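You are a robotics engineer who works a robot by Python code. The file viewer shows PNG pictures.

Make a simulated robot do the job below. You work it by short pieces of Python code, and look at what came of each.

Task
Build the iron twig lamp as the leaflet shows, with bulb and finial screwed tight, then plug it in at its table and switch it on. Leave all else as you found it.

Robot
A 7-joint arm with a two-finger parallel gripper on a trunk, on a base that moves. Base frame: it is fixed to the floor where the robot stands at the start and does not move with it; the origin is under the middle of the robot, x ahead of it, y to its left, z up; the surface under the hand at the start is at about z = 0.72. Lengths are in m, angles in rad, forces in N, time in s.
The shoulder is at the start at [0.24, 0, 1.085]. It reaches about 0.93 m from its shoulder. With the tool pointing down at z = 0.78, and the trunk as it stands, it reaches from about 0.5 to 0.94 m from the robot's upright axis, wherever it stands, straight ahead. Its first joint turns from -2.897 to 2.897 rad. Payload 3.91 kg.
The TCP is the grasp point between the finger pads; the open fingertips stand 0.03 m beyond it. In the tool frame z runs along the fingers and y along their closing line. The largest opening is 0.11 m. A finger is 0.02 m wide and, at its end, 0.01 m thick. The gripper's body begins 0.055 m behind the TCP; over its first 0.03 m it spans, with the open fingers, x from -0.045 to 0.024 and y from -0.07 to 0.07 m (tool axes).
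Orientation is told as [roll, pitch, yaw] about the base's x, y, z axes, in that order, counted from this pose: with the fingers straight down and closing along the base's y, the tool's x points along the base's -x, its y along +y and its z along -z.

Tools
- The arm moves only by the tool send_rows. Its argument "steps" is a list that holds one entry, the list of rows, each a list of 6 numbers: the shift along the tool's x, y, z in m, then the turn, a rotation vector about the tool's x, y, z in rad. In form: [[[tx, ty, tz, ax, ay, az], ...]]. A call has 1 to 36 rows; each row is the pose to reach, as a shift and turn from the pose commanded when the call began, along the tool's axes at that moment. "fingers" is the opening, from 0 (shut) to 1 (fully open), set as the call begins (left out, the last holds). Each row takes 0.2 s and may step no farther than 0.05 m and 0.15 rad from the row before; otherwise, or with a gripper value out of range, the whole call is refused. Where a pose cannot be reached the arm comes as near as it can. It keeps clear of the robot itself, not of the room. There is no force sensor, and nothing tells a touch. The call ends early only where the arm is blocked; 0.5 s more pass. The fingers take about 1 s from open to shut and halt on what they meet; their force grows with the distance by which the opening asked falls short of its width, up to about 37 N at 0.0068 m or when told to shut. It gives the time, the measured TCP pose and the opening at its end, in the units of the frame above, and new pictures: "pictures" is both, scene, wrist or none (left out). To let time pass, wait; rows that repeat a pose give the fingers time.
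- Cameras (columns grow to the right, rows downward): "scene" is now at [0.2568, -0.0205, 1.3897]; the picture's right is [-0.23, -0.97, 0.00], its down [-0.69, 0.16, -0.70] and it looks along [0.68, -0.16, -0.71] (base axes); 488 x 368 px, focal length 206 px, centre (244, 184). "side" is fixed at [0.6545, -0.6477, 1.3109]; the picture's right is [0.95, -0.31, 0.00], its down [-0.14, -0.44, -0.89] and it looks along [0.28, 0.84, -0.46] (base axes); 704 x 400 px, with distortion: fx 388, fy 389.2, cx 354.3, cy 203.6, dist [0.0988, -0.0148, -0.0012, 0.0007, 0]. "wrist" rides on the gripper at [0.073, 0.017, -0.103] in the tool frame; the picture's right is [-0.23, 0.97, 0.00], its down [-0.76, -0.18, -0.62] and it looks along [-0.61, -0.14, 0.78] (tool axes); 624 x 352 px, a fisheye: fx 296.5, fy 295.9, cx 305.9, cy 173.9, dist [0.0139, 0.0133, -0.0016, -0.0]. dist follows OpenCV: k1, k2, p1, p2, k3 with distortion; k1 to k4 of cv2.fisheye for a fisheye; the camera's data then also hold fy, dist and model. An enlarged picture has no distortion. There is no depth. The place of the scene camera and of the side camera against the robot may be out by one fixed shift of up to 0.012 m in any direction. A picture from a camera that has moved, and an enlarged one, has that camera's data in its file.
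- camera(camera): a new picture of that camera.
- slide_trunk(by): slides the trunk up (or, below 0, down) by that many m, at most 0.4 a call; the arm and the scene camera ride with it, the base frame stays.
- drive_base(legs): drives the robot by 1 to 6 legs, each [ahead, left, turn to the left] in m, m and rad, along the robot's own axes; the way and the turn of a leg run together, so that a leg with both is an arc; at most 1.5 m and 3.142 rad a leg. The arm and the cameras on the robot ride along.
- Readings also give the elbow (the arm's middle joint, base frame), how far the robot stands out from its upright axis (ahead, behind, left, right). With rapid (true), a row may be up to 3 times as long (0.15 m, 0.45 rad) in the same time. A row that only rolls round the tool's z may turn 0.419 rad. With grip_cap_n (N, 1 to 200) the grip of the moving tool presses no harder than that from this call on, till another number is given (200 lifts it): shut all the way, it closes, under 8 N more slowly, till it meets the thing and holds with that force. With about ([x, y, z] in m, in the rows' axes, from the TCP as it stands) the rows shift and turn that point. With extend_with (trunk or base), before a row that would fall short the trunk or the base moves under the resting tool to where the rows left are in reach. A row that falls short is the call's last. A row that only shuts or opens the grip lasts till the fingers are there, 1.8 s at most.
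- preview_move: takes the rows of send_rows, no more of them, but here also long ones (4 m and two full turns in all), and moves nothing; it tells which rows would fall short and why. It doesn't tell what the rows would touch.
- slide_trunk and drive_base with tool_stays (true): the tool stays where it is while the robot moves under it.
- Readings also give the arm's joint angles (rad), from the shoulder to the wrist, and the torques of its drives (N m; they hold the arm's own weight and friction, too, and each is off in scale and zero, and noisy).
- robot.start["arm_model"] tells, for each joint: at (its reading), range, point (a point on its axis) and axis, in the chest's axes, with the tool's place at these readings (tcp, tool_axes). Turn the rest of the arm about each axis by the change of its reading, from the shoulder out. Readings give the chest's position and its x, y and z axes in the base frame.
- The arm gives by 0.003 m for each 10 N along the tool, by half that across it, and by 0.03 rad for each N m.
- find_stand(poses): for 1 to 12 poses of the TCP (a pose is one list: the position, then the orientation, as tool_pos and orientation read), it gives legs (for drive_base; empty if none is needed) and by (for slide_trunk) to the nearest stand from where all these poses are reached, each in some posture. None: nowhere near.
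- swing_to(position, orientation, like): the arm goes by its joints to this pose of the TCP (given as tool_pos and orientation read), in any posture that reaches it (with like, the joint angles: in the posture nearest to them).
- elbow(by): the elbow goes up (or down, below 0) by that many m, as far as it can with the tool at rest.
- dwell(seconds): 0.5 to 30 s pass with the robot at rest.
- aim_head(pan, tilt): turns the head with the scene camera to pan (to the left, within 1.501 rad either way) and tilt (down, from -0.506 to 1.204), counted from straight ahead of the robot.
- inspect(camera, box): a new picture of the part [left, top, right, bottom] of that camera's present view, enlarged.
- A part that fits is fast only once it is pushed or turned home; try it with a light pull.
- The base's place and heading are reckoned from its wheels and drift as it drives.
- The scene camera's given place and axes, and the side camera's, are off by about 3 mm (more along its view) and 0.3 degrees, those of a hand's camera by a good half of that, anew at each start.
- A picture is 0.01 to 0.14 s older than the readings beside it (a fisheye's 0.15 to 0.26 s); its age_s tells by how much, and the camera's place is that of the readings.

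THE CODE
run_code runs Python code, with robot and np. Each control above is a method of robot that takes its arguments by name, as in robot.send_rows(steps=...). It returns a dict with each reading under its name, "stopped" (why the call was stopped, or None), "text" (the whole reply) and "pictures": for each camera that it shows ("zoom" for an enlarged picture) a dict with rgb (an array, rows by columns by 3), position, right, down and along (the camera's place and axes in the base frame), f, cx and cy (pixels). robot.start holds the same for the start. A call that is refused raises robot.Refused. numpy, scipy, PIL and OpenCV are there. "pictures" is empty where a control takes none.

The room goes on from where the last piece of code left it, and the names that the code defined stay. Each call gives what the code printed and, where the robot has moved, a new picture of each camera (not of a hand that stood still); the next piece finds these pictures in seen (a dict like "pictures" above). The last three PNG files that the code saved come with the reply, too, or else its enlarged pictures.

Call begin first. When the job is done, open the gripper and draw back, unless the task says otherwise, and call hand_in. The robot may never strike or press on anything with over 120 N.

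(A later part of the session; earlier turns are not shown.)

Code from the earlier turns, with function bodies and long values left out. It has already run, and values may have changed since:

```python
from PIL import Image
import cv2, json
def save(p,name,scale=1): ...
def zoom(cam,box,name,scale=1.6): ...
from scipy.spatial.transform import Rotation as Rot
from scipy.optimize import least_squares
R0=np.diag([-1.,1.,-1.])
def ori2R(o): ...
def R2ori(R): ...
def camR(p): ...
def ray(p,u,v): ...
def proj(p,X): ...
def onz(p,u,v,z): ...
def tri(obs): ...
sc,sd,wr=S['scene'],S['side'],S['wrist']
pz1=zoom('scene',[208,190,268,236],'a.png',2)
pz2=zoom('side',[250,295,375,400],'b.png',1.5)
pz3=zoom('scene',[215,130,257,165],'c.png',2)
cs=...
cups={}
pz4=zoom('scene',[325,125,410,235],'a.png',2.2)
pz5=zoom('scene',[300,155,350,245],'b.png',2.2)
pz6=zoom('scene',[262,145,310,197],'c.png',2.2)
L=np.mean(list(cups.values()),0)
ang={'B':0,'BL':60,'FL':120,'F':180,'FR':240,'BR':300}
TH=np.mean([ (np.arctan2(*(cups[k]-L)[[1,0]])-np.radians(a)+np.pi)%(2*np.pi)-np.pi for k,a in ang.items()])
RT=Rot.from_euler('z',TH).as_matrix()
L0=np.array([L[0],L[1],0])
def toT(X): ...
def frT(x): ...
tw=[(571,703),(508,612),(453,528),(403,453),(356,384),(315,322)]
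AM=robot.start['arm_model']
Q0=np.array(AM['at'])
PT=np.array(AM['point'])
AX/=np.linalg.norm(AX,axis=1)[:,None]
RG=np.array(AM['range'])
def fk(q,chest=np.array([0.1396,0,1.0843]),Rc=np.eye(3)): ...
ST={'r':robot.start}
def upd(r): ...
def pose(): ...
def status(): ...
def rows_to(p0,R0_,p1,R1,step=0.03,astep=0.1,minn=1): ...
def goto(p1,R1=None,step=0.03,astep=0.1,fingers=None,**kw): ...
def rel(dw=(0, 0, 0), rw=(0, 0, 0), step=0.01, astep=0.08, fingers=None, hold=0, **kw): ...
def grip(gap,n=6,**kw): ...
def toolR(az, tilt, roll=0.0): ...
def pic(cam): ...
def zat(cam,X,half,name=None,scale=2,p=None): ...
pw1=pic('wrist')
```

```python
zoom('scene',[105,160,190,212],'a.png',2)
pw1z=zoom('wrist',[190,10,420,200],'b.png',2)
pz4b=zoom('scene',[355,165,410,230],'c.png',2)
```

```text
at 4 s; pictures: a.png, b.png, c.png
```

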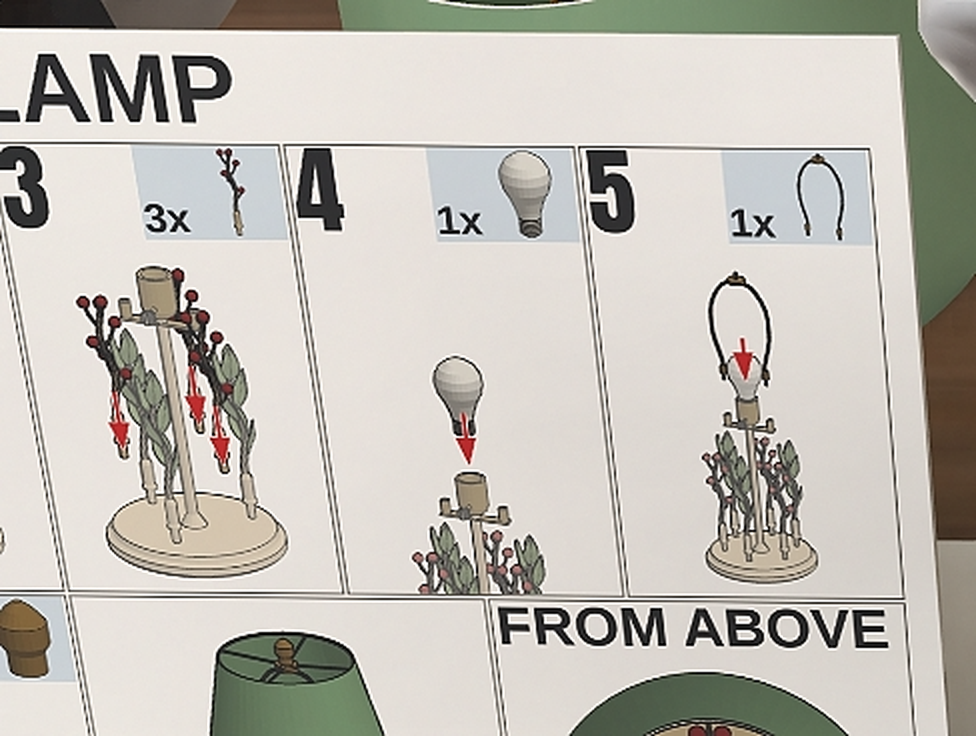

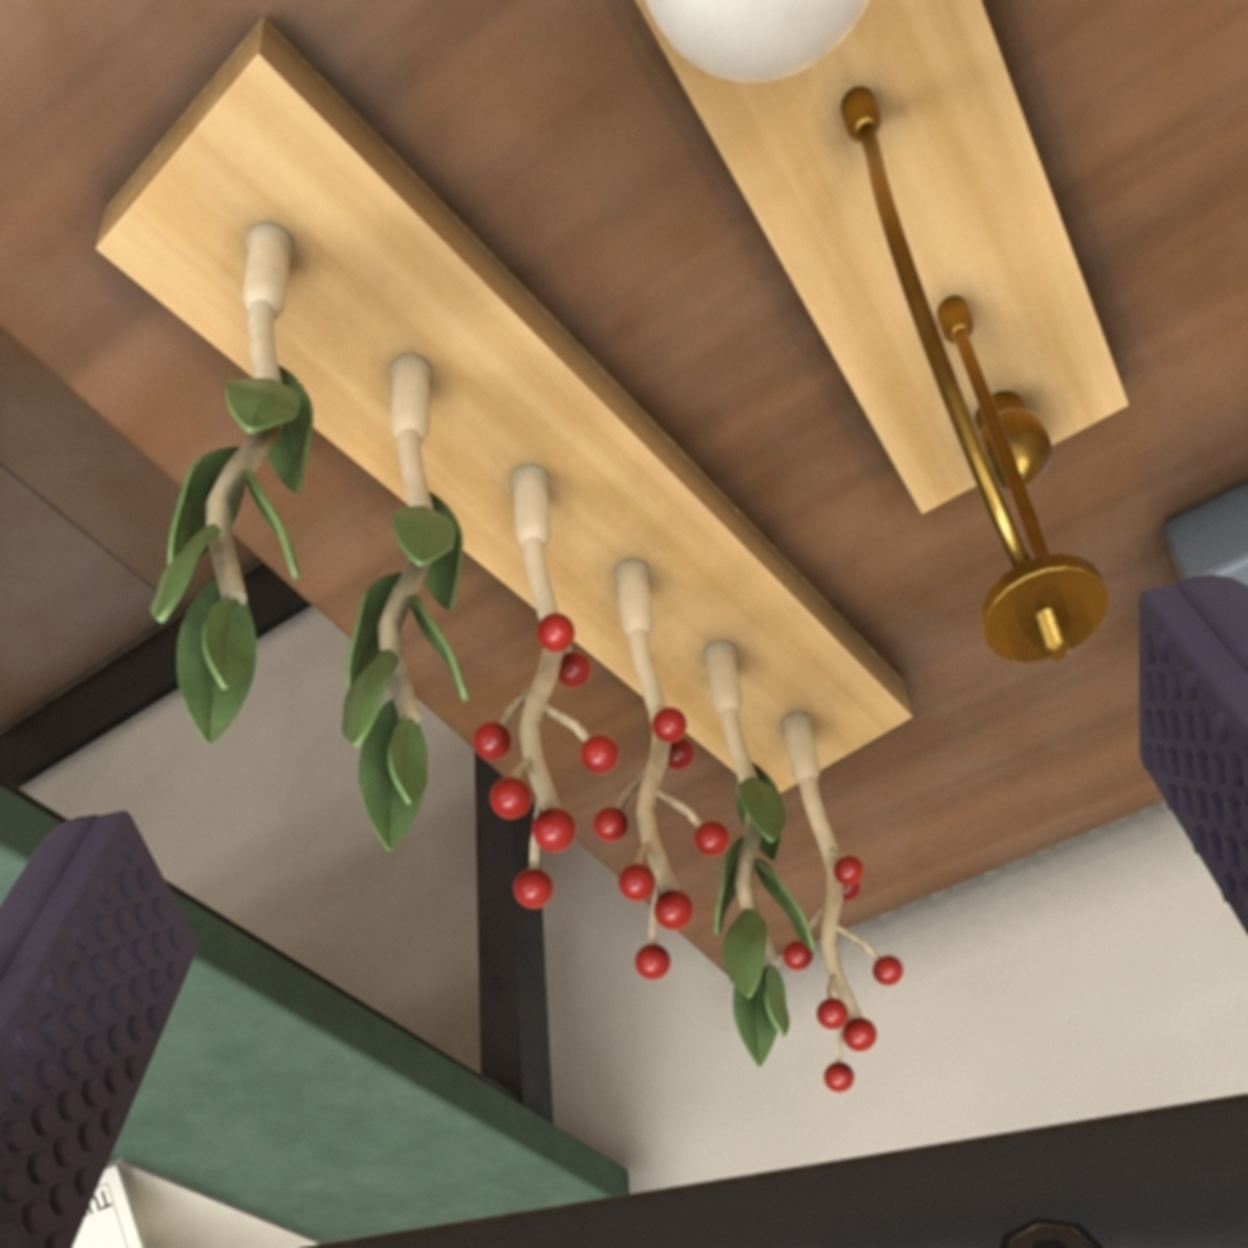

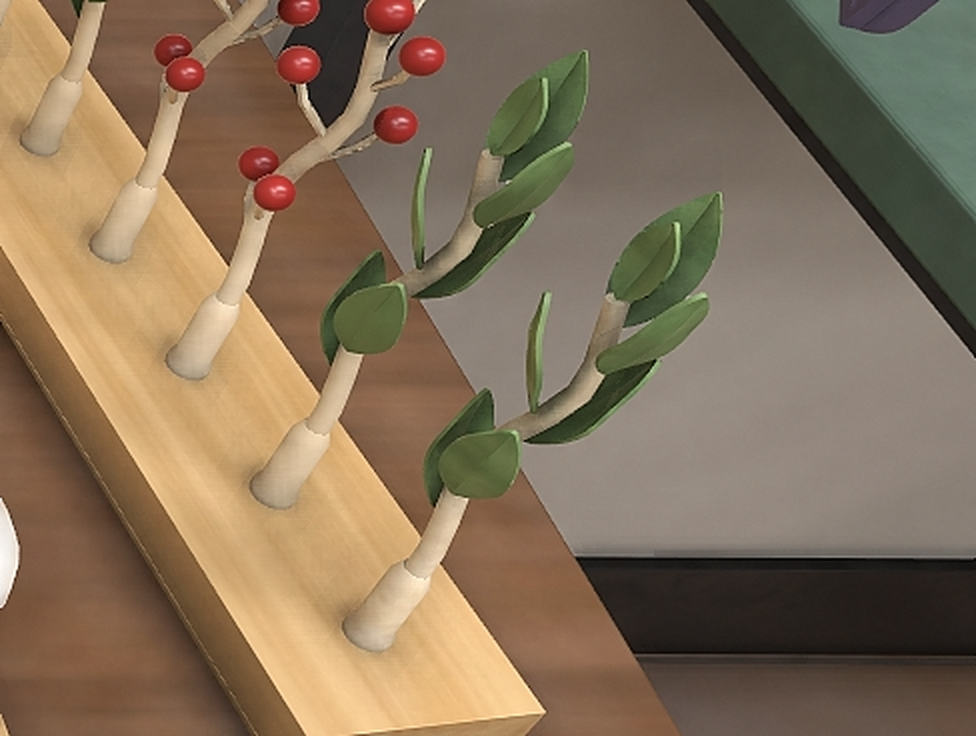

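```python
def T2(a,b,pa=None,pb=None,sa=2.2,sb=2):
    X,e=tri([(pa or pz4,a[0]/sa,a[1]/sa),(pb or pw1z,b[0]/sb,b[1]/sb)]); return toT(X),e
base2,e=T2((453,527),(529,480)); print('base2',base2,e)
base0,e=T2((571,702),(269,242)); print('base0',base0,e)
base5,e=T2((315,321),(798,725)); print('base5',base5,e)
print('ferrule top',T2((476,487),(535,540)))
for a,b in zip([(617,272),(584,300),(606,328),(590,373),(526,334),(509,417),(498,397)],[(533,888),(554,830),(511,798),(492,740),(600,753),(555,632),(574,669)]):
    X,e=T2(a,b); print('berry',X-base2,e)
for a,b in zip([(799,417),(771,436),(790,486),(757,527),(686,482),(667,575),(648,547),(730,486)],[(210,742),(226,688),(160,620),(172,562),(296,578),(262,432),(297,490),(236,600)]):
    X,e=T2(a,b); print('leaf',X-base0,e)
print('harp plate',T2((282,286),(1045,612)),'stud top',T2((290,264),(1056,650)))
print('h1',T2((164,488),(954,310)),'h2',T2((199,594),(859,103)))
print('finial',T2((153,405),(1015,445)))
```

```text
base2 [ 0.0602 -0.4869  0.7465] [0.001, 0.001]
base0 [-0.0577 -0.5004  0.7491] [0.0001, 0.0001]
base5 [ 0.2434 -0.4682  0.7396] [0.0002, 0.0002]
ferrule top (array([ 0.0598, -0.4858,  0.7805]), [0.0007, 0.0007])
berry [ 0.004  -0.0096  0.1801] [0.0014, 0.0014]
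berry [-0.002   0.0032  0.1677] [0.0013, 0.0013]
berry [-0.0237  0.0031  0.1695] [0.001, 0.001]
berry [-0.0139 -0.0106  0.1318] [0.0006, 0.0006]
berry [0.0019 0.0188 0.1426] [0.0011, 0.0011]
berry [-0.0117  0.0142  0.0985] [0.001, 0.001]
berry [0.0163 0.0033 0.0852] [0.0012, 0.0012]
leaf [ 0.0018 -0.0042  0.2014] [0.0007, 0.0007]
leaf [-0.0053  0.0085  0.1975] [0.0004, 0.0004]
leaf [-0.0189 -0.      0.1821] [0.0007, 0.0007]
leaf [-0.0094 -0.0114  0.1455] [0.0002, 0.0002]
leaf [0.0049 0.0181 0.1582] [0.0002, 0.0002]
leaf [-0.0085  0.0129  0.1128] [0.002, 0.002]
leaf [0.016  0.003  0.1021] [0.0003, 0.0003]
leaf [-0.0016  0.0049  0.1629] [0.0001, 0.0001]
harp plate (array([ 0.0518, -0.3328,  0.9268]), [0.0018, 0.0018]) stud top (array([ 0.0534, -0.3334,  0.9385]), [0.002, 0.002])
h1 (array([ 0.0923, -0.3334,  0.7428]), [0.0008, 0.0008]) h2 (array([ 0.0136, -0.333 ,  0.7442]), [0.0007, 0.0007])
finial (array([ 0.1382, -0.3326,  0.7643]), [0.0011, 0.0011])
at 4 s; pictures: none, as the robot has not moved
```

```python
print('knob',toT(tri([(pz3,478/2,660/2),(sd,274.5,215)])[0]))
print('leaflet top right',[toT(tri([(sc,183,157),(sd,314,125)])[0])], 'alt',tri([(sc,183,157),(sd,314,125)])[1])
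psc=seen['scene']
print('leaflet br',toT(onz(psc,191,243,.72)),'bl',toT(onz(psc,69,242,.72)))
X,e=tri([(psc,183,156.5),(sd,311,184.5)]);print('leaflet top right',toT(X),e)
X,e=tri([(psc,48,155),(sd,314,125)]);print('leaflet top left',toT(X),e)
X,e=tri([(psc,156,143),(sd,403.5,189.5)]);print('shade hub',toT(X),e)
X,e=tri([(pz4,607/2.2,14/2.2),(pw1,518/1.7,356/1.7)]);print('green back left',toT(X),e)
X,e=tri([(psc,473,239),(pw1,153/1.7,123/1.7)]);print('green front left',toT(X),e)
def ik(p,R,q0,chest,Rc,w=1e-3):
    def f(q):
        pp,RR,_=fk(q,chest,Rc); return np.r_[pp-p,0.3*Rot.from_matrix(RR@R.T).as_rotvec(),w*(q-q0)]
    s=least_squares(f,np.clip(q0,RG[:,0]+.03,RG[:,1]-.03),bounds=(RG[:,0]+.02,RG[:,1]-.02),max_nfev=60)
    return s.x,np.linalg.norm(s.fun[:6])
def chest_at(e1,e2,hd=0,z=1.085):
    Rc=Rot.from_euler('z',TH+hd).as_matrix(); return frT([e1,e2,z])+Rc@[0.14,0,0],Rc
rng=np.random.default_rng(0)
def iks(p,R,ch,n=14):
    out=[]
    for i in range(n):
        q,e=ik(p,R,rng.uniform(RG[:,0],RG[:,1])*0.8,*ch)
        if e<2e-3: out.append(q)
    return out
GO=0.018
def tcp_for(G,R): return frT(G)-R[:,2]*GO
P={'p0':([-0.057,-0.502,.765],7),'p4L':([0.179,-0.471,.765],-100),'p4R':([0.179,-0.471,.765],85),'p5':([0.237,-0.464,.765],7),'F':([-.0645,0,.79],0),'BL':([.032,.056,.79],-15),'B':([.0645,0,.79],135),'FL':([-.032,.056,.79],-30),'FR':([-.032,-.056,.79],45)}
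import time
t=time.time()
ch=chest_at(-0.62,-0.25)
for k,(G,az) in P.items():
    R=toolR(az,50); s=iks(tcp_for(G,R),R,ch,12)
    print(k)
    s.sort(key=lambda q:-fk(q,*ch)[2][3][2])
    for q in s[:5]: print('   ',q.round(2),toT(fk(q,*ch)[2][3]).round(2))
print(time.time()-t)
```

```text
knob [-0.0454 -0.0007  1.0166]
leaflet top right [array([-0.0091,  0.1613,  1.0666])] alt [0.0506, 0.0506]
leaflet br [-0.1372  0.1642  0.72  ] bl [-0.136   0.6013  0.72  ]
leaflet top right [0.0076 0.1652 0.9924] [0.002, 0.002]
leaflet top left [0.0101 0.5875 0.9928] [0.0031, 0.0031]
shade hub [0.2366 0.3522 0.885 ] [0.0021, 0.0021]
green back left [ 0.4921 -0.7307  0.807 ] [0.0106, 0.0106]
green front left [-0.1915 -0.6784  0.8499] [0.0096, 0.0096]
p0
    [ 2.06  1.69 -2.21  2.3  -2.66  0.21 -2.31] [-0.52 -0.58  1.11]
    [ 2.09  1.64 -2.18  2.3   0.66 -0.24  0.62] [-0.53 -0.58  1.09]
    [-0.13  1.39  2.05  2.3   2.65  1.99  0.82] [-0.03 -0.24  1.  ]
    [ 2.41  1.04 -1.94  2.3  -2.02  0.82  2.9 ] [-0.58 -0.48  0.89]
    [-0.6   0.44  1.89  2.3  -2.65  1.99  1.92] [-0.24 -0.2   0.76]
p4L
    [-0.55  1.44  1.88  1.29  0.69  0.91 -1.69] [-0.06 -0.09  1.03]
    [-0.56  1.41  1.84  1.29  0.75  0.93 -1.72] [-0.06 -0.09  1.02]
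    [-0.59  1.28  1.67  1.29 -2.17 -1.03  1.32] [-0.07 -0.09  0.98]
    [-0.59  1.17  1.53  1.29  1.14  1.12 -1.88] [-0.08 -0.09  0.95]
    [-0.55  0.97  1.23  1.29 -1.7  -1.32  1.2 ] [-0.1  -0.12  0.89]
p4R
    [0.36 1.6  2.41 0.78 1.43 1.74 0.62] [-0.05 -0.4   1.07]
    [0.33 1.58 2.33 0.78 1.51 1.78 0.62] [-0.05 -0.39  1.06]
    [ 0.24  1.41  1.85  0.78 -1.14 -1.97 -2.48] [-0.04 -0.37  1.02]
    [ 0.99  1.14 -1.16  0.78  1.84 -1.69 -1.74] [-0.17 -0.51  0.95]
    [ 0.74  0.94 -0.29  0.78 -2.05  1.99  1.37] [-0.14 -0.45  0.9 ]
p5
    [-0.41  1.18  1.68  1.67  2.84  1.41  1.62] [-0.06 -0.15  0.95]
    [ 1.36  0.84 -1.35  1.67  0.82 -0.93  0.02] [-0.29 -0.51  0.85]
    [ 1.34  0.79 -1.29  1.67  0.8  -0.96 -0.02] [-0.29 -0.5   0.84]
    [ 1.31  0.73 -1.22  1.67  0.78 -1.01 -0.07] [-0.28 -0.48  0.83]
    [-0.22  0.58  0.97  1.67  0.19 -1.44 -0.9 ] [-0.16 -0.23  0.8 ]
F
    [-0.41  2.13 -2.55  2.4   0.9  -1.36  2.92] [-0.09 -0.1   1.25]
    [-2.1   1.73  2.17  2.4   2.84  0.34  2.03] [-0.54  0.07  1.12]
    [ 0.19  1.41 -2.03  2.4   0.45 -1.96  2.21] [-0.03 -0.29  1.01]
    [ 0.73 -1.13 -1.19  2.4  -0.95 -0.79 -0.07] [-0.6  -0.01  0.92]
    [ 0.73 -1.13 -1.19  2.4  -0.95 -0.79 -0.07] [-0.6  -0.01  0.92]
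BL
    [-1.96  1.44  1.89  1.98  1.51  0.49 -2.75] [-0.48  0.09  1.03]
    [ 1.11 -1.13 -1.44  1.98  1.71  0.8  -2.72] [-0.49  0.06  0.93]
    [ 1.11 -1.13 -1.44  1.98  1.71  0.8  -2.72] [-0.49  0.06  0.93]
    [-2.03  1.11  1.69  1.98 -1.42 -0.83  0.42] [-0.49  0.05  0.92]
    [-2.02  0.71  1.41  1.98 -1.21 -1.22  0.54] [-0.45 -0.02  0.81]
B
    [ 0.49  1.35 -1.7   1.38 -0.88  1.36  1.53] [-0.05 -0.38  1.  ]
    [ 0.49  1.17 -1.48  1.38 -1.11  1.51  1.63] [-0.07 -0.38  0.95]
    [-2.65 -1.13  1.7   1.38 -1.16  1.54  1.64] [-0.07 -0.37  0.94]
    [ 0.29  0.78 -0.84  1.38  1.52 -1.92 -1.43] [-0.11 -0.3   0.84]
    [ 0.22  0.73 -0.71  1.38  1.43 -1.99 -1.43] [-0.12 -0.28  0.83]
FL
    [-0.59  2.07 -2.55  1.94 -1.64  1.36 -0.29] [-0.12 -0.05  1.23]
    [-2.1   1.38  1.84  1.94  1.14  0.76 -2.15] [-0.53  0.07  1.01]
    [ 0.99 -1.13 -1.46  1.94  1.38  1.   -2.25] [-0.53  0.04  0.93]
    [ 0.99 -1.13 -1.46  1.94  1.38  1.   -2.25] [-0.53  0.04  0.93]
    [ 0.99 -1.13 -1.46  1.94  1.38  1.   -2.25] [-0.53  0.04  0.93]
FR
    [-1.42  1.71  2.23  2.53  2.84  1.54  0.95] [-0.3   0.1   1.11]
    [-1.52  1.56  2.17  2.53 -0.24 -1.59 -2.01] [-0.33  0.11  1.06]
    [ 1.11  1.22 -2.08  2.53  0.31 -0.97  0.92] [-0.21 -0.53  0.95]
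    [ 1.26  0.97 -2.06  2.53  0.38 -1.07  0.61] [-0.26 -0.51  0.87]
    [ 1.23 -0.94 -1.08  2.53  0.04 -1.67 -1.3 ] [-0.44  0.03  0.86]
18.504170179367065
at 4 s; pictures: none, as the robot has not moved
```

```python
TA=np.array(AM['tool_axes']).T; TCP0=np.array(AM['tcp'])
KS=[np.array([[0,-a[2],a[1]],[a[2],0,-a[0]],[-a[1],a[0],0]]) for a in AX]; KS2=[k@k for k in KS]
def fkj(q,chest,Rc):
    R=Rc.copy();t=chest.copy();pts=np.zeros((7,3));axs=np.zeros((7,3))
    for i in range(7):
        pts[i]=R@PT[i]+t; axs[i]=R@AX[i]; a=q[i]-Q0[i]
        Ri=np.eye(3)+np.sin(a)*KS[i]+(1-np.cos(a))*KS2[i]
        R=R@Ri; t=pts[i]-R@PT[i]
    p=R@TCP0+t
    J=np.r_[np.cross(axs,p-pts).T,axs.T]
    return p,R@TA,pts,J
def ik2(p,R,q,ch,it=25):
    q=q.copy()
    for i in range(it):
        pp,RR,pts,J=fkj(q,*ch); e=np.r_[p-pp,cv2.Rodrigues(R@RR.T)[0].ravel()]
        if np.linalg.norm(e)<1e-4: return q,True
        dq=J.T@np.linalg.solve(J@J.T+1e-4*np.eye(6),e); q+=dq*min(1,0.5/np.abs(dq).max())
    return q,False
def wrap(q): return (q+np.pi)%(2*np.pi)-np.pi
def family(p,R,ch,nseed=10):
    out=[]
    for s in range(nseed):
        q,ok=ik2(p,R,rng.uniform(RG[:,0],RG[:,1]),ch,60)
        if not ok: continue
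        q=wrap(q)
        if q[3]<0: continue
        if out and np.min(np.abs(wrap(np.array(out)-q)).max(1))<0.2: continue
        nprev=None;qs=q.copy()
        for k in range(160):
            J=fkj(q,*ch)[3]; n=np.linalg.svd(J)[2][-1]
            if nprev is not None and n@nprev<0: n=-n
            nprev=n; q,ok=ik2(p,R,q+0.12*n,ch,6); out.append(wrap(q))
            if k>10 and np.abs(wrap(q-qs)).max()<0.1: break
    out=np.array(out)
    if len(out)==0: return out
    return out[np.all((out>RG[:,0]+.05)&(out<RG[:,1]-.05),1)]
def seg(a,b,r,n=None):
    a=np.array(a,float);b=np.array(b,float);n=n or int(np.linalg.norm(b-a)/0.015)+2
    return np.c_[np.linspace(a,b,n),np.full(n,r)]
OB={'stem':seg([0,0,.74],[0,0,.98],.008),'sock':np.r_[seg([0,0,1.0],[0,0,1.04],.025),seg([0,-.04,.995],[0,.04,.995],.012),seg([0,0,1.016],[-.045,0,1.016],.012)],
 'leaflet':np.concatenate([seg([-.137,y,.72],[.008,y,.993],.005) for y in np.arange(.165,.6,.03)]+[seg([.1,y,.72],[.008,y,.993],.005) for y in np.arange(.165,.6,.03)]),
 'shade':np.concatenate([seg([.237+.11*np.cos(a),.352+.11*np.sin(a),.72],[.237+.075*np.cos(a),.352+.075*np.sin(a),.89],.003) for a in np.arange(0,6.28,.3)]),
 'harp':np.r_[seg([.008,-.333,.74],[.008,-.333,.9],.006),seg([.097,-.333,.74],[.097,-.333,.9],.006),seg([.02,-.333,.92],[.085,-.333,.92],.015),seg([.052,-.333,.92],[.052,-.333,.935],.006)],
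 'bulb':seg([-.069,-.331,.78],[-.069,-.331,.805],.032),'fin':seg([.138,-.333,.75],[.138,-.333,.766],.013),
 'green':np.concatenate([seg([-.19,y,.83],[.48,y,.83],.01) for y in (-.69,-.73,-.77,-.81)]),
 'conduit':seg([.42,-.253,.75],[.44,-.253,1.6],.012),'outlet':seg([.27,-.253,.745],[.32,-.253,.745],.045),'sidecam':seg([.034,-.543,1.31],[.034,-.56,1.33],.04)}
for i in range(6): OB['t%d'%i]=seg([-.0565+.0587*i,-.502+.0076*i,.84],[-.0565+.0587*i,-.502+.0076*i,.93],.025)
def armclear(q,ch,skip=(),ob=None):
    ob=ob or OB
    p,R,pts,_=fkj(q,*ch); P_=toT(pts)
    A=np.r_[seg(P_[1],P_[3],.06,12),seg(P_[3],P_[3],.075,1),seg(P_[3],P_[5],.052,12),seg(P_[5],P_[5],.065,1),seg(P_[5],toT(p-R[:,2]*.11),.045,4)]
    best=(A[:,2]-A[:,3]-.72)[A[:,0]>-.25].min() if (A[:,0]>-.25).any() else 1,'table'
    for k,o in ob.items():
        if k in skip: continue
        d=(np.linalg.norm(A[:,None,:3]-o[None,:,:3],axis=2)-A[:,None,3]-o[None,:,3]).min()
        if d<best[0]: best=(d,k)
    return best
def report(k,p,R,ch,skip=()):
    F=family(p,R,ch); s=k+': '
    for sg in (1,-1):
        G_=[q for q in F if np.sign(q[2])==sg and q[1]>0.3][::2]
        if not G_: s+=' none |'; continue
        c=[armclear(q,ch,skip) for q in G_]; i=int(np.argmax([a[0]+0.02*q[1] for a,q in zip(c,G_)]))
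        s+=' %s %.3f %s elb%s |'%(np.round(G_[i],1),c[i][0],c[i][1],toT(fkj(G_[i],*ch)[2][3]).round(2))
    print(s)
t=time.time()
for st in [(-.754,-.0675,.237),(-.66,-.3,0),(-.62,-.42,0.1)]:
    ch=chest_at(*st,z=1.15); print('STAND',st)
    for k,(G,az) in P.items():
        R=toolR(az,50); report(k,tcp_for(G,R),R,ch,skip=('t0','t1','t2','t3','t4') if k=='p5' else ())
print(time.time()-t)
```

```text
STAND (-0.754, -0.0675, 0.237)
p0:  [0.9 1.6 2.5 1.2 2.  1.2 0.9] 0.029 t0 elb[-0.25 -0.25  1.15] | [ 1.6  1.7 -2.5  1.2  0.6  0.5  1.2] 0.029 t0 elb[-0.44 -0.36  1.15] |
p4L:  none | none |
p4R:  none | none |
p5:  none | none |
F:  [-0.6  1.8  2.5  2.3 -0.  -1.1 -2.3] 0.107 table elb[-0.26  0.23  1.21] | [ 1.   1.8 -2.5  2.3  0.1 -1.1  2.3] 0.107 table elb[-0.24 -0.24  1.21] |
BL:  [-0.6  1.9  2.5  2.   0.3 -0.5 -2.3] 0.034 leaflet elb[-0.28  0.25  1.23] | [ 0.6  1.8 -2.4  2.  -2.6  1.1 -0.7] 0.034 leaflet elb[-0.18 -0.12  1.22] |
B:  none | none |
FL:  [-0.8  1.9  2.5  2.1  0.7 -0.4 -2.4] 0.031 leaflet elb[-0.33  0.29  1.23] | [ 0.4  1.9 -2.5  2.1  0.8 -1.3  2.7] 0.031 leaflet elb[-0.17 -0.06  1.23] |
FR:  [-0.5  1.1  1.9  2.  -0.3 -2.  -2. ] 0.105 sock elb[-0.26  0.17  0.98] | [ 1.4  1.7 -2.3  2.  -2.1 -0.  -2.8] 0.107 table elb[-0.37 -0.34  1.18] |
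STAND (-0.66, -0.3, 0)
p0:  [ 0.1  1.7  2.5  2.2 -0.6 -1.6 -2.8] 0.029 t0 elb[-0.06 -0.35  1.18] | [ 1.6  1.8 -2.5  2.2  2.6  0.5 -1.1] 0.029 t0 elb[-0.41 -0.66  1.19] |
p4L:  [-0.3  1.6  2.5  0.9 -0.2  1.  -1.1] 0.019 harp elb[-0.07 -0.22  1.12] | [ 0.3  1.5 -2.4  0.9 -1.7  1.5 -0.7] -0.002 harp elb[-0.07 -0.4   1.12] |
p4R:  [ 0.4  1.4  2.5  0.4 -1.7 -1.6 -2.3] -0.000 t1 elb[-0.1  -0.45  1.06] | [ 0.7  1.4 -2.4  0.4 -0.   1.4  1. ] 0.015 t1 elb[-0.13 -0.5   1.06] |
p5:  [-0.1  1.7  2.5  1.5 -0.6 -0.9 -2.2] 0.028 t5 elb[-0.06 -0.27  1.17] | [ 0.8  1.7 -2.5  1.5 -0.3 -0.3  2.4] 0.028 t5 elb[-0.16 -0.55  1.18] |
F:  [-1.7  1.9  2.5  2.1  0.8 -0.4 -2.4] 0.107 table elb[-0.44  0.05  1.23] | [ 0.   1.5 -2.1  2.1  0.5 -1.7  2.3] 0.101 sock elb[-0.06 -0.28  1.09] |
BL:  [-1.5  1.8  2.5  1.7 -0.9  0.3 -0.7] 0.034 leaflet elb[-0.36  0.05  1.21] | [-0.   1.2 -1.8  1.7 -2.8  1.8 -1.2] 0.034 leaflet elb[-0.09 -0.25  1.  ] |
B:  [-0.6  1.6  2.5  1.  -1.7 -1.6 -2.6] 0.032 sock elb[-0.11 -0.11  1.14] | [ 0.2  1.5 -2.1  1.   2.8 -1.2 -2. ] 0.077 harp elb[-0.06 -0.32  1.1 ] |
FL:  [-1.6  1.8  2.5  1.6  2.7 -0.6  2.2] 0.031 leaflet elb[-0.4   0.06  1.21] | [-0.6  1.8 -2.5  1.6 -1.8  1.4 -0.4] 0.031 leaflet elb[-0.13 -0.09  1.21] |
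FR:  [-1.2  1.8  2.5  2.3 -0.3 -1.3 -2.4] 0.107 table elb[-0.28  0.03  1.2 ] | [ 0.5  1.7 -2.3  2.3 -0.1 -0.9  1.9] 0.102 sidecam elb[-0.09 -0.45  1.16] |
STAND (-0.62, -0.42, 0.1)
p0:  [-0.3  1.5  2.5  2.4 -0.2 -1.8 -2.4] 0.029 t0 elb[-0.05 -0.26  1.09] | [ 1.8  1.5 -2.5  2.4  2.8  0.7 -1.6] 0.029 t0 elb[-0.42 -0.75  1.11] |
p4L:  [-0.4  1.6  2.4  1.1 -0.   1.  -1.1] 0.020 harp elb[-0.06 -0.23  1.14] | [ 0.3  1.6 -2.5  1.1 -1.6  1.6 -0.5] 0.013 harp elb[-0.02 -0.45  1.14] |
p4R:  [ 0.1  1.6  2.5  1.1 -1.6 -1.6 -2.6] 0.017 green elb[-0.02 -0.44  1.14] | [ 0.9  1.6 -2.5  1.1  0.1  1.   1. ] 0.017 green elb[-0.11 -0.64  1.14] |
p5:  [-0.3  1.7  2.4  1.7  2.7  0.9  0.9] 0.028 t5 elb[-0.04 -0.28  1.19] | [ 0.9  1.8 -2.5  1.7 -0.  -0.5  2.2] 0.028 t5 elb[-0.11 -0.63  1.19] |
F:  [-1.7  1.9  2.5  1.9 -1.4  0.2 -0.1] 0.107 table elb[-0.45 -0.05  1.22] | [-0.5  1.9 -2.5  1.9 -2.1  1.4 -0.4] 0.095 sock elb[-0.11 -0.17  1.23] |
BL:  [-1.4  1.8  2.5  1.4  2.6 -0.5  2.1] 0.034 leaflet elb[-0.35 -0.04  1.19] | [-0.2  1.1 -1.6  1.4  0.3 -1.9  1.9] 0.034 leaflet elb[-0.09 -0.26  0.98] |
B:  [-0.7  1.6  2.5  1.  -1.6 -1.6 -2.5] 0.053 sock elb[-0.11 -0.16  1.14] | [-0.   1.6 -2.5  1.   0.1  1.1  1. ] 0.095 harp elb[-0.03 -0.32  1.14] |
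FL:  [-1.6  1.7  2.4  1.3 -0.1  0.8 -1.1] 0.031 leaflet elb[-0.39 -0.03  1.17] | [-0.7  1.7 -2.5  1.3 -1.6  1.5 -0.5] 0.031 leaflet elb[-0.15 -0.12  1.18] |
FR:  [-1.4  1.8  2.5  2.2 -0.1 -1.1 -2.3] 0.107 table elb[-0.33 -0.05  1.22] | [ 0.1  1.8 -2.5  2.2  0.1 -1.   2.3] 0.096 sidecam elb[-0.03 -0.36  1.22] |
17.90878701210022
at 4 s; pictures: none, as the robot has not moved
```

```python
goto([0.58,-0.05,1.15],ori2R([0,0,0])); status()
upd(robot.slide_trunk(by=0.06)); status()
tgt=frT([-0.64,-0.33,0]); x,y,h=ST['r']['robot x, y, heading']
d=Rot.from_euler('z',-h).as_matrix()@(tgt-[x,y,0])
print(d,TH-h)
r=upd(robot.drive_base(legs=[[float(d[0]),float(d[1]),0],[0,0,float(TH-h)]])); print(r['text']); status()
print(toT([*r['robot x, y, heading'][:2],0]))
```

```text
t 7.5 T [-0.1789  0.0223  1.1488] z_tool(T) [ 0.0065 -0.0057 -1.    ] x_tool(T) [-0.9733 -0.2293 -0.005 ] gap 0.1101 
 q [-0.984, 1.894, 0.977, 2.046, 0.983, 1.895, 1.885] tau [-0.06, 12.21, -6.81, -3.62, 0.06, 0.15, -0.05] elbowT [-0.3773  0.2939  1.2189] chest z 1.0842
t 8.8 T [-0.1787  0.023   1.2076] z_tool(T) [ 0.0036 -0.0022 -1.    ] x_tool(T) [-0.9726 -0.2323 -0.003 ] gap 0.1101 
 q [-0.986, 1.904, 0.981, 2.042, 0.979, 1.894, 1.887] tau [0.02, 12.31, -7.49, -4.31, -0.11, 0.19, 0.05] elbowT [-0.3785  0.2913  1.2793] chest z 1.1424
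[ 0.0523 -0.2814  0.    ] -0.23440718884227707
time: 12.7
tool_pos: [0.6089, -0.4564, 1.208]
orientation: [-0.003, -0.003, -0.229]
finger_gap: 0.1101
joint angles: [-0.986, 1.904, 0.979, 2.042, 0.979, 1.894, 1.887]
joint torques: [-0.14, 11.1, -7.33, -3.88, -0.03, 0.01, 0.02]
elbow: [0.5489, -0.1243, 1.2792]
trunk travel left (down, up): [-0.658, 0.025]
robot x, y, heading: [0.0546, -0.285, -0.223]
stands out: [0.625, 0.34, 0.34, 0.34]
chest position: [0.1915, -0.3121, 1.1422]
chest axes: [[0.9749, -0.2225, 0.0], [0.2225, 0.9749, 0.0003], [0.0, -0.0003, 1.0]]
head pan, tilt: [-0.23, 0.796]
t 12.7 T [-0.055  -0.3679  1.208 ] z_tool(T) [ 0.003 -0.003 -1.   ] x_tool(T) [-1.     -0.0084 -0.003 ] gap 0.1101 
 q [-0.986, 1.904, 0.979, 2.042, 0.979, 1.894, 1.887] tau [-0.14, 11.1, -7.33, -3.88, -0.03, 0.01, 0.02] elbowT [-0.1914 -0.0592  1.2792] chest z 1.1422
[-0.634  -0.3316  0.    ]
at 13 s; pictures: scene, wrist, side
```

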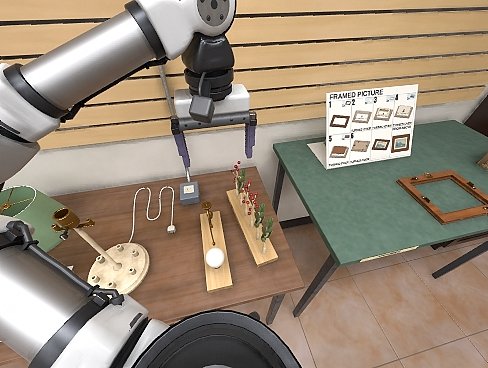

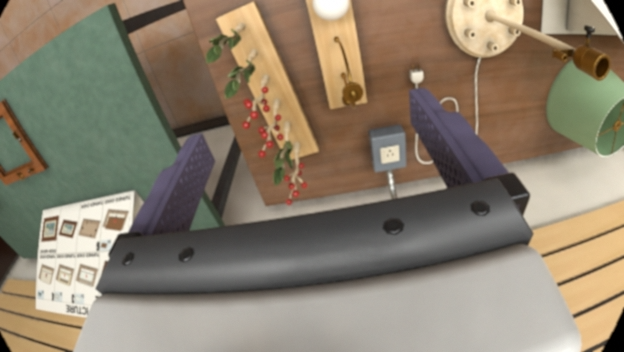

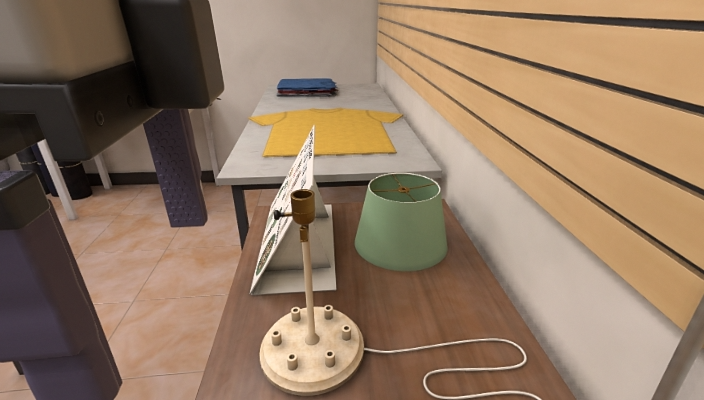

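```python
upd(robot.aim_head(pan=0.1,tilt=0.85))
def chest_now():
    r=ST['r']; return np.array(r['chest position'],float),np.array(r['chest axes'],float).T
def handpts(gap=0.03):
    g=gap/2; Ls=[]
    for x in (-.012,.012):
        for z in (-.067,-.09): Ls.append(seg([x,-.055,z],[x,.055,z],.013,8))
    for z in (-.07,-.088): Ls.append(seg([-.035,-.025,z],[-.035,.025,z],.011,4))
    for s in (1,-1):
        Ls.append(seg([0,s*(g+.003),.022],[0,s*(g+.006),-.05],.009,7))
    Ls.append(np.array([[.083,.019,-.114,.023],[.05,.012,-.125,.012],[0,0,-.115,.04]]))
    return np.concatenate(Ls)
def handclear(p,R,gap=.03,skip=(),held=None):
    H=handpts(gap)
    if held is not None: H=np.r_[H,held]
    A=np.c_[toT(H[:,:3]@R.T+p),H[:,3]]
    best=((A[:,2]-A[:,3]-.72).min(),'table')
    for k,o in OB.items():
        if k in skip: continue
        d=(np.linalg.norm(A[:,None,:3]-o[None,:,:3],axis=2)-A[:,None,3]-o[None,:,3]).min()
        if d<best[0]: best=(d,k)
    return best
OB.pop('sidecam',None)
def simpath(wps,gap=.03,skip=(),held=None,q=None):
    ch=chest_now(); q=np.array(ST['r']['joint angles'],float) if q is None else q
    p0,R0_=fkj(q,*ch)[:2]
    for p1,R1 in wps:
        d,rv,n=rows_to(p0,R0_,p1,R1,0.02,0.08); ba=(9,'');bh=(9,'');lim=9;li=0;okall=True
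        for i in range(n):
            p=p0+R0_@d*(i+1)/n; R=R0_@Rot.from_rotvec(rv*(i+1)/n).as_matrix()
            q,ok=ik2(p,R,q,ch); okall&=ok
            m=np.minimum(q-RG[:,0],RG[:,1]-q)
            if m.min()<lim: lim=m.min();li=m.argmin()+1
            ba=min(ba,armclear(q,ch,skip)); bh=min(bh,handclear(p,R,gap,skip,held))
        print('wp',toT(p1).round(3),okall,'arm %.3f %s'%ba,'hand %.3f %s'%bh,'lim %.2f j%d'%(lim,li),q.round(2),'elb',toT(fkj(q,*ch)[2][3]).round(2))
        p0,R0_=p1,R1
    return q
def wp(G,az,tilt=50,roll=0):
    R=toolR(az,tilt,roll); return tcp_for(G,R),R
def preview(wps):
    p0,Rc=pose(); rows=[list(map(float,np.r_[Rc.T@(p-p0),Rot.from_matrix(Rc.T@R).as_rotvec()])) for p,R in wps]
    r=robot.preview_move(steps=[rows]); print(r['text']); return r
W=[wp([-0.06,-0.5,1.04],20,20),wp([-0.11,-0.525,0.9],25,45),wp([-0.105,-0.525,0.80],25,50)]
simpath(W); r=preview(W); print(r.keys())
```

```text
wp [-0.066 -0.502  1.057] True arm 0.165 t0 hand 0.073 t0 lim 0.09 j2 [-0.61  2.08  1.42  2.33  1.41  1.49  1.05] elb [-0.12 -0.17  1.32]
wp [-0.122 -0.53   0.913] True arm 0.090 t0 hand 0.009 t0 lim 0.05 j2 [0.07 1.99 2.07 2.44 1.86 1.7  0.24] elb [-0.06 -0.37  1.27]
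wp [-0.117 -0.531  0.812] True arm 0.079 green hand 0.022 t0 lim 0.15 j4 [0.24 1.76 2.35 2.28 2.08 1.74 0.09] elb [-0.05 -0.43  1.19]
every row is in reach
dict_keys(['stopped', 'text', 'every row is in reach', 'pictures'])
at 14 s; pictures: scene, wrist, side
```

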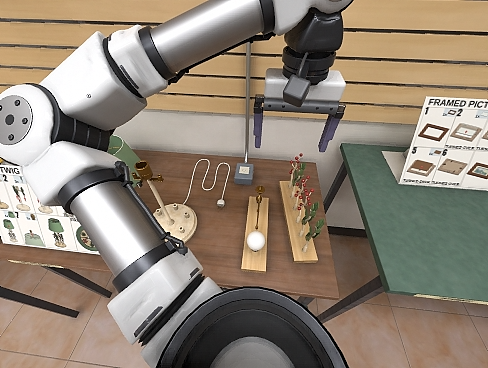

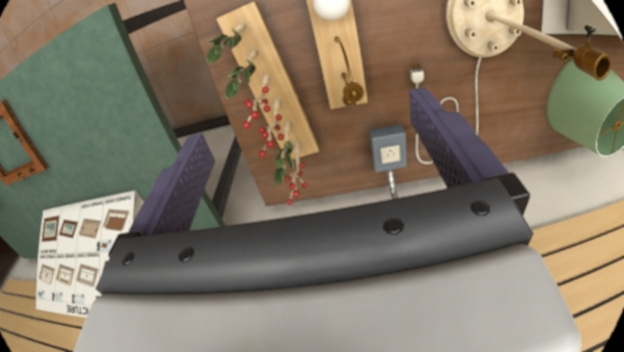

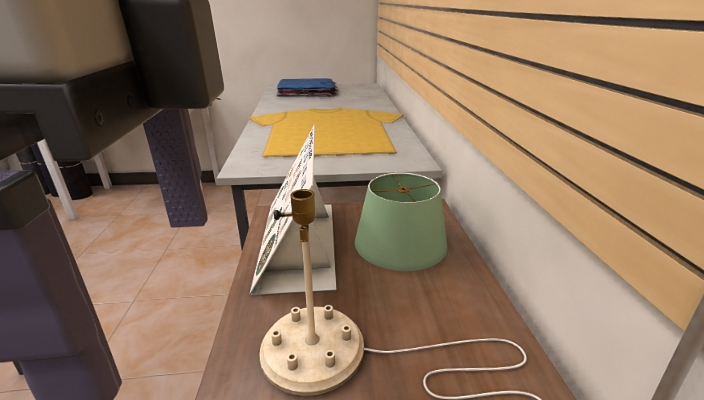

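```python
def mark(p,pts,name,scale=2,col=(255,0,255),rad=5,lines=None):
    im=np.array(Image.fromarray(p['rgb']).resize((int(p['rgb'].shape[1]*scale),int(p['rgb'].shape[0]*scale)),Image.LANCZOS))
    if len(pts):
      for u,v in proj(p,pts)*scale:
        if abs(u)<1e4 and abs(v)<1e4: cv2.drawMarker(im,(int(round(u-.5)),int(round(v-.5))),col,cv2.MARKER_CROSS,2*rad,1)
    for ln in (lines or []):
        cv2.polylines(im,[np.round((proj(p,ln)*scale-.5)*16).astype(np.int32)],False,(0,255,255),1,cv2.LINE_AA,4)
    Image.fromarray(im).save(name)
def circ(c,r,n=40,R=np.eye(3)):
    a=np.linspace(0,2*np.pi,n); return np.array(c)+r*np.c_[np.cos(a),np.sin(a),0*a]@R.T
TW=[frT([-.0565+.0587*i,-.502+.0076*i,.745]) for i in range(6)]
z1=zat('wrist',L,60); mark(z1,list(cups.values()),'a.png',1.5)
z2=zat('wrist',TW[2],90); mark(z2,TW,'b.png',1.5)
z3=zat('scene',L,35); mark(z3,list(cups.values()),'c.png',2)
print(z1['rgb'].shape)
```

```text
(624, 624, 3)
at 14 s; pictures: a.png, b.png, c.png
```

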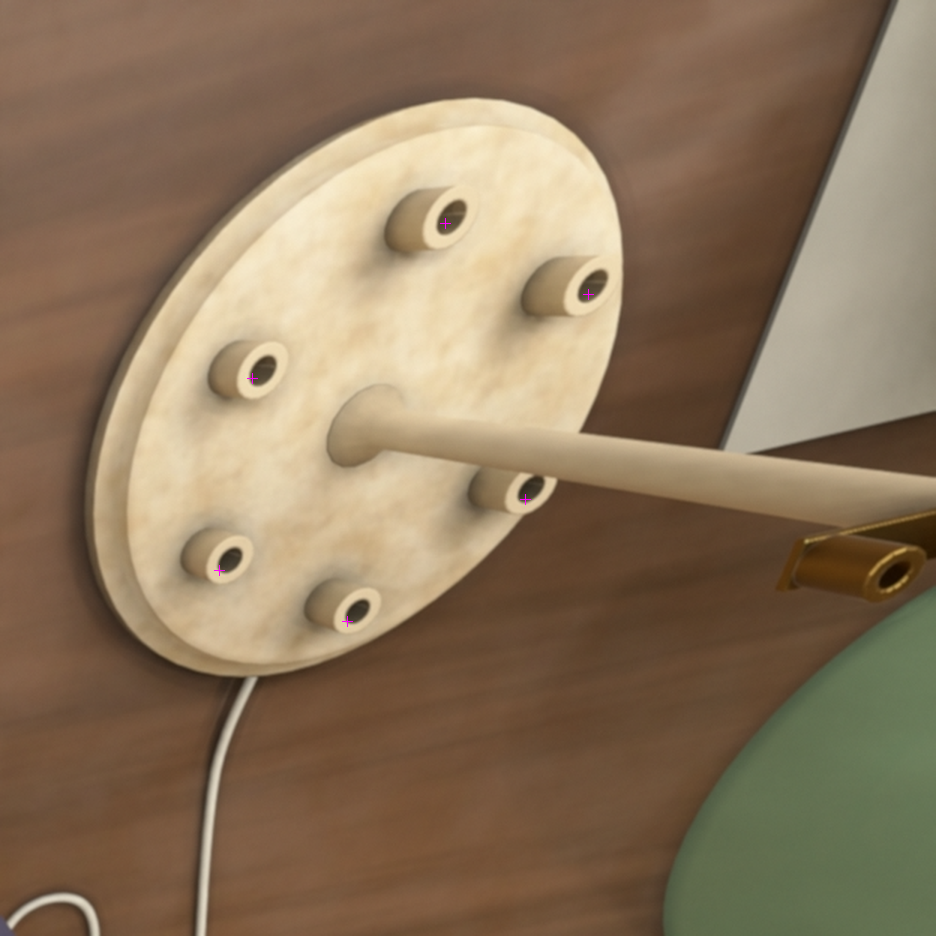

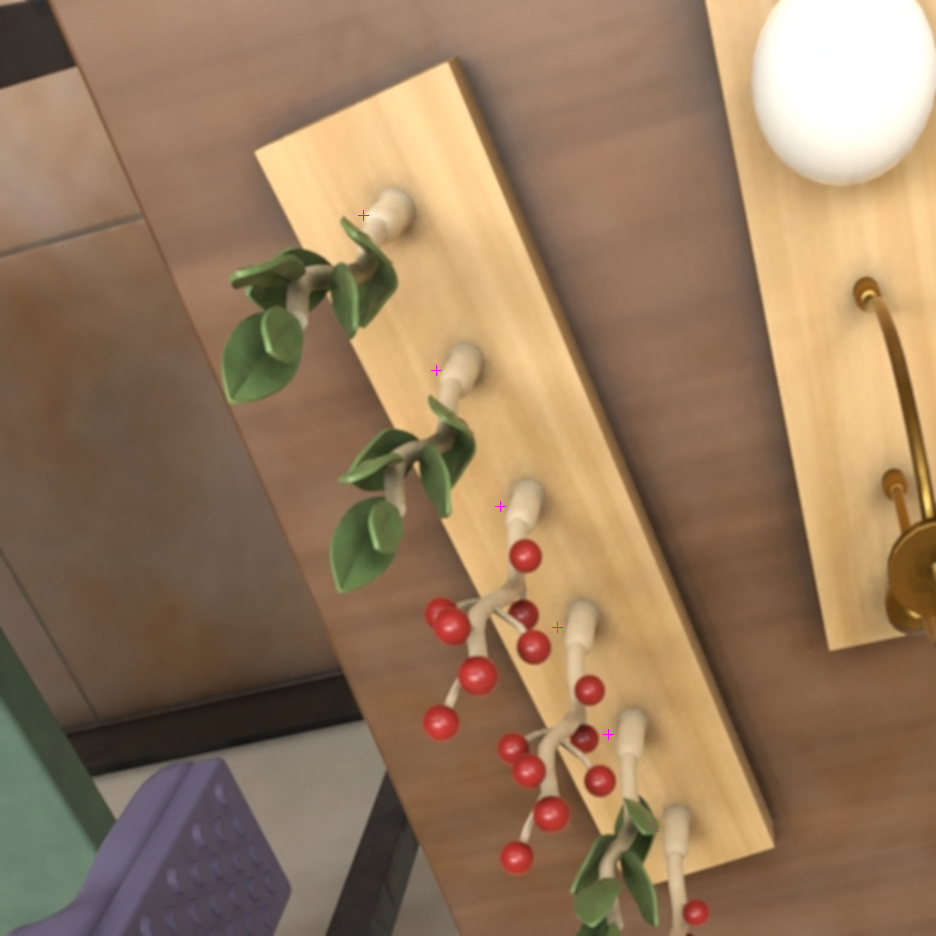

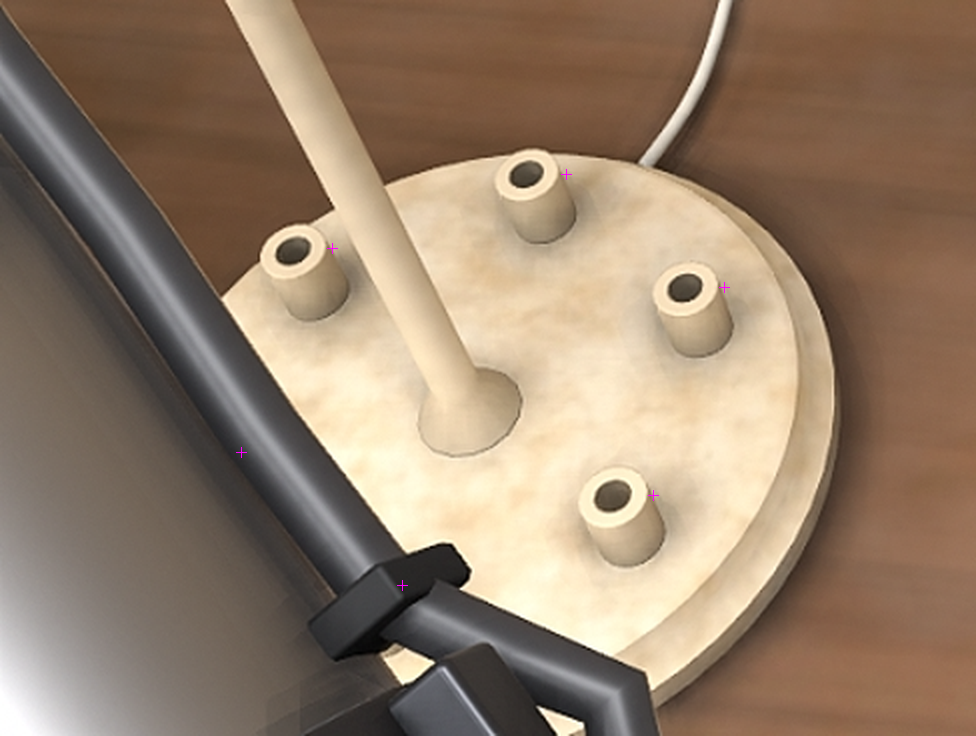

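```python
V=[wp([0.03,-0.2,1.08],40,15),wp([0.0,-0.13,0.88],80,35),wp([0.10,-0.09,0.84],130,45),wp([0.0,-0.14,0.86],80,45),wp([-0.09,-0.09,0.83],40,50),wp([-0.13,0.0,0.83],0,50),wp([-0.12,0.03,0.86],-20,40)]
q=simpath(V,gap=.06)
preview(V);
```

```text
wp [ 0.026 -0.203  1.097] True arm 0.205 sock hand 0.136 sock lim 0.13 j6 [-1.3   1.78  1.25  2.1   1.49  1.72  1.64] elb [-0.27  0.01  1.23]
wp [-0.002 -0.14   0.895] True arm 0.087 harp hand 0.055 harp lim 0.26 j6 [-1.24  1.64  1.84  2.21  2.1   1.75  0.77] elb [-0.25  0.01  1.16]
wp [ 0.108 -0.1    0.853] True arm 0.049 sock hand 0.030 harp lim -0.01 j6 [-0.8   1.46  1.82  1.26  1.92  2.02  0.44] elb [-0.12 -0.09  1.1 ]
wp [-0.002 -0.153  0.873] True arm 0.022 harp hand 0.024 harp lim -0.00 j6 [-1.11  1.65  1.98  2.2   2.21  1.84  0.62] elb [-0.21 -0.01  1.16]
wp [-0.101 -0.099  0.842] True arm 0.045 harp hand 0.046 bulb lim -0.22 j5 [-1.48  1.89  2.47  2.56  3.08  1.31  0.83] elb [-0.34  0.02  1.23]
wp [-0.144 -0.     0.842] True arm 0.146 sock hand 0.098 table lim -1.39 j5 [-2.1   1.89  2.33  2.24  4.25  0.11  0.62] elb [-0.55 -0.01  1.23]
wp [-0.131  0.034  0.874] True arm 0.116 sock hand 0.097 leaflet lim -1.46 j5 [-2.17  1.69  1.95  2.03  4.2  -0.63  0.9 ] elb [-0.58 -0.01  1.17]
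would fall short: row 5, 6, 7 (row 5: joint 3, 4, 5 at its end (1 is at the shoulder); short by 0.018 m and 0.105 rad; another posture of the arm reaches the last pose; with extend_with the robot looks for a place from which the rows are in reach)
at 14 s; pictures: scene, wrist, side
```

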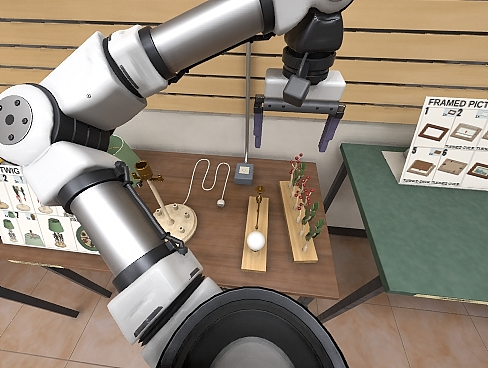

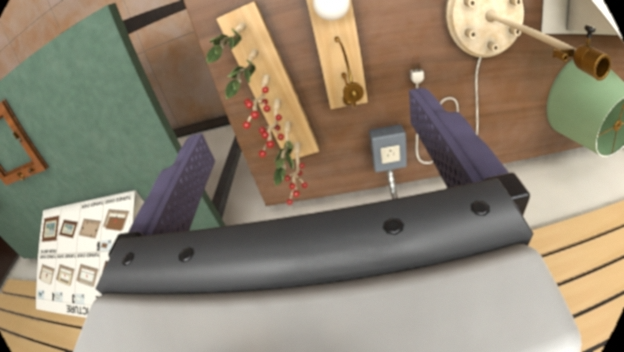

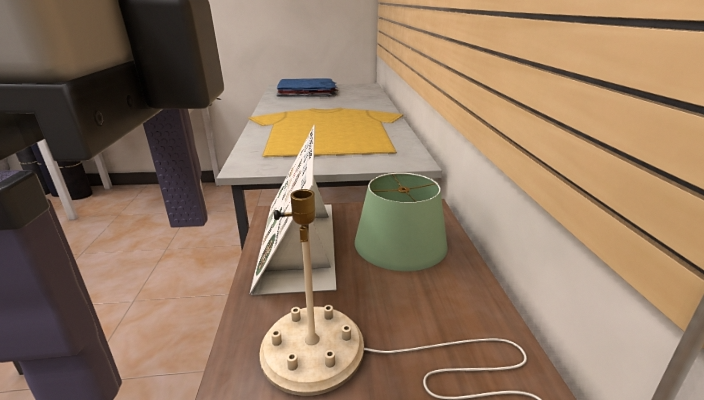

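```python
V=[wp([0.03,-0.2,1.08],40,15),wp([0.02,-0.13,0.88],80,25),wp([0.10,-0.12,0.86],120,30),wp([0.0,-0.14,0.86],70,25),wp([-0.10,-0.10,0.86],30,20),wp([-0.13,0.0,0.86],-10,20),wp([-0.13,0.0,0.84],-25,45)]
q=simpath(V,gap=.06)
preview(V);
```

```text
wp [ 0.026 -0.203  1.097] True arm 0.205 sock hand 0.136 sock lim 0.13 j6 [-1.3   1.78  1.25  2.1   1.49  1.72  1.64] elb [-0.27  0.01  1.23]
wp [ 0.019 -0.137  0.896] True arm 0.087 sock hand 0.060 harp lim 0.30 j6 [-1.28  1.61  1.76  2.11  1.98  1.66  0.91] elb [-0.26  0.01  1.15]
wp [ 0.105 -0.128  0.876] True arm 0.054 sock hand 0.040 harp lim 0.14 j6 [-0.95  1.51  1.74  1.53  1.86  1.87  0.48] elb [-0.16 -0.05  1.11]
wp [-0.003 -0.147  0.876] True arm 0.056 sock hand 0.033 harp lim 0.15 j6 [-1.33  1.61  1.83  2.22  2.07  1.57  0.99] elb [-0.28  0.02  1.15]
wp [-0.105 -0.103  0.877] True arm 0.086 sock hand 0.079 sock lim 0.09 j4 [-1.84  1.77  1.91  2.47  2.07  1.08  1.85] elb [-0.46  0.03  1.2 ]
wp [-0.136  0.001  0.877] True arm 0.072 sock hand 0.068 sock lim -0.28 j7 [-2.04  1.86  1.95  2.19  1.48  0.75  3.28] elb [-0.53 -0.    1.23]
wp [-0.142  0.005  0.853] True arm 0.084 sock hand 0.082 sock lim -1.12 j7 [-2.29  1.46  1.9   2.05  1.18  0.77  4.12] elb [-0.61 -0.04  1.09]
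would fall short: row 6, 7 (row 6: joint 7 at its end (1 is at the shoulder); short by 0.019 m and 0.122 rad; another posture of the arm reaches the last pose; with extend_with the robot looks for a place from which the rows are in reach)
at 14 s; pictures: scene, wrist, side
```

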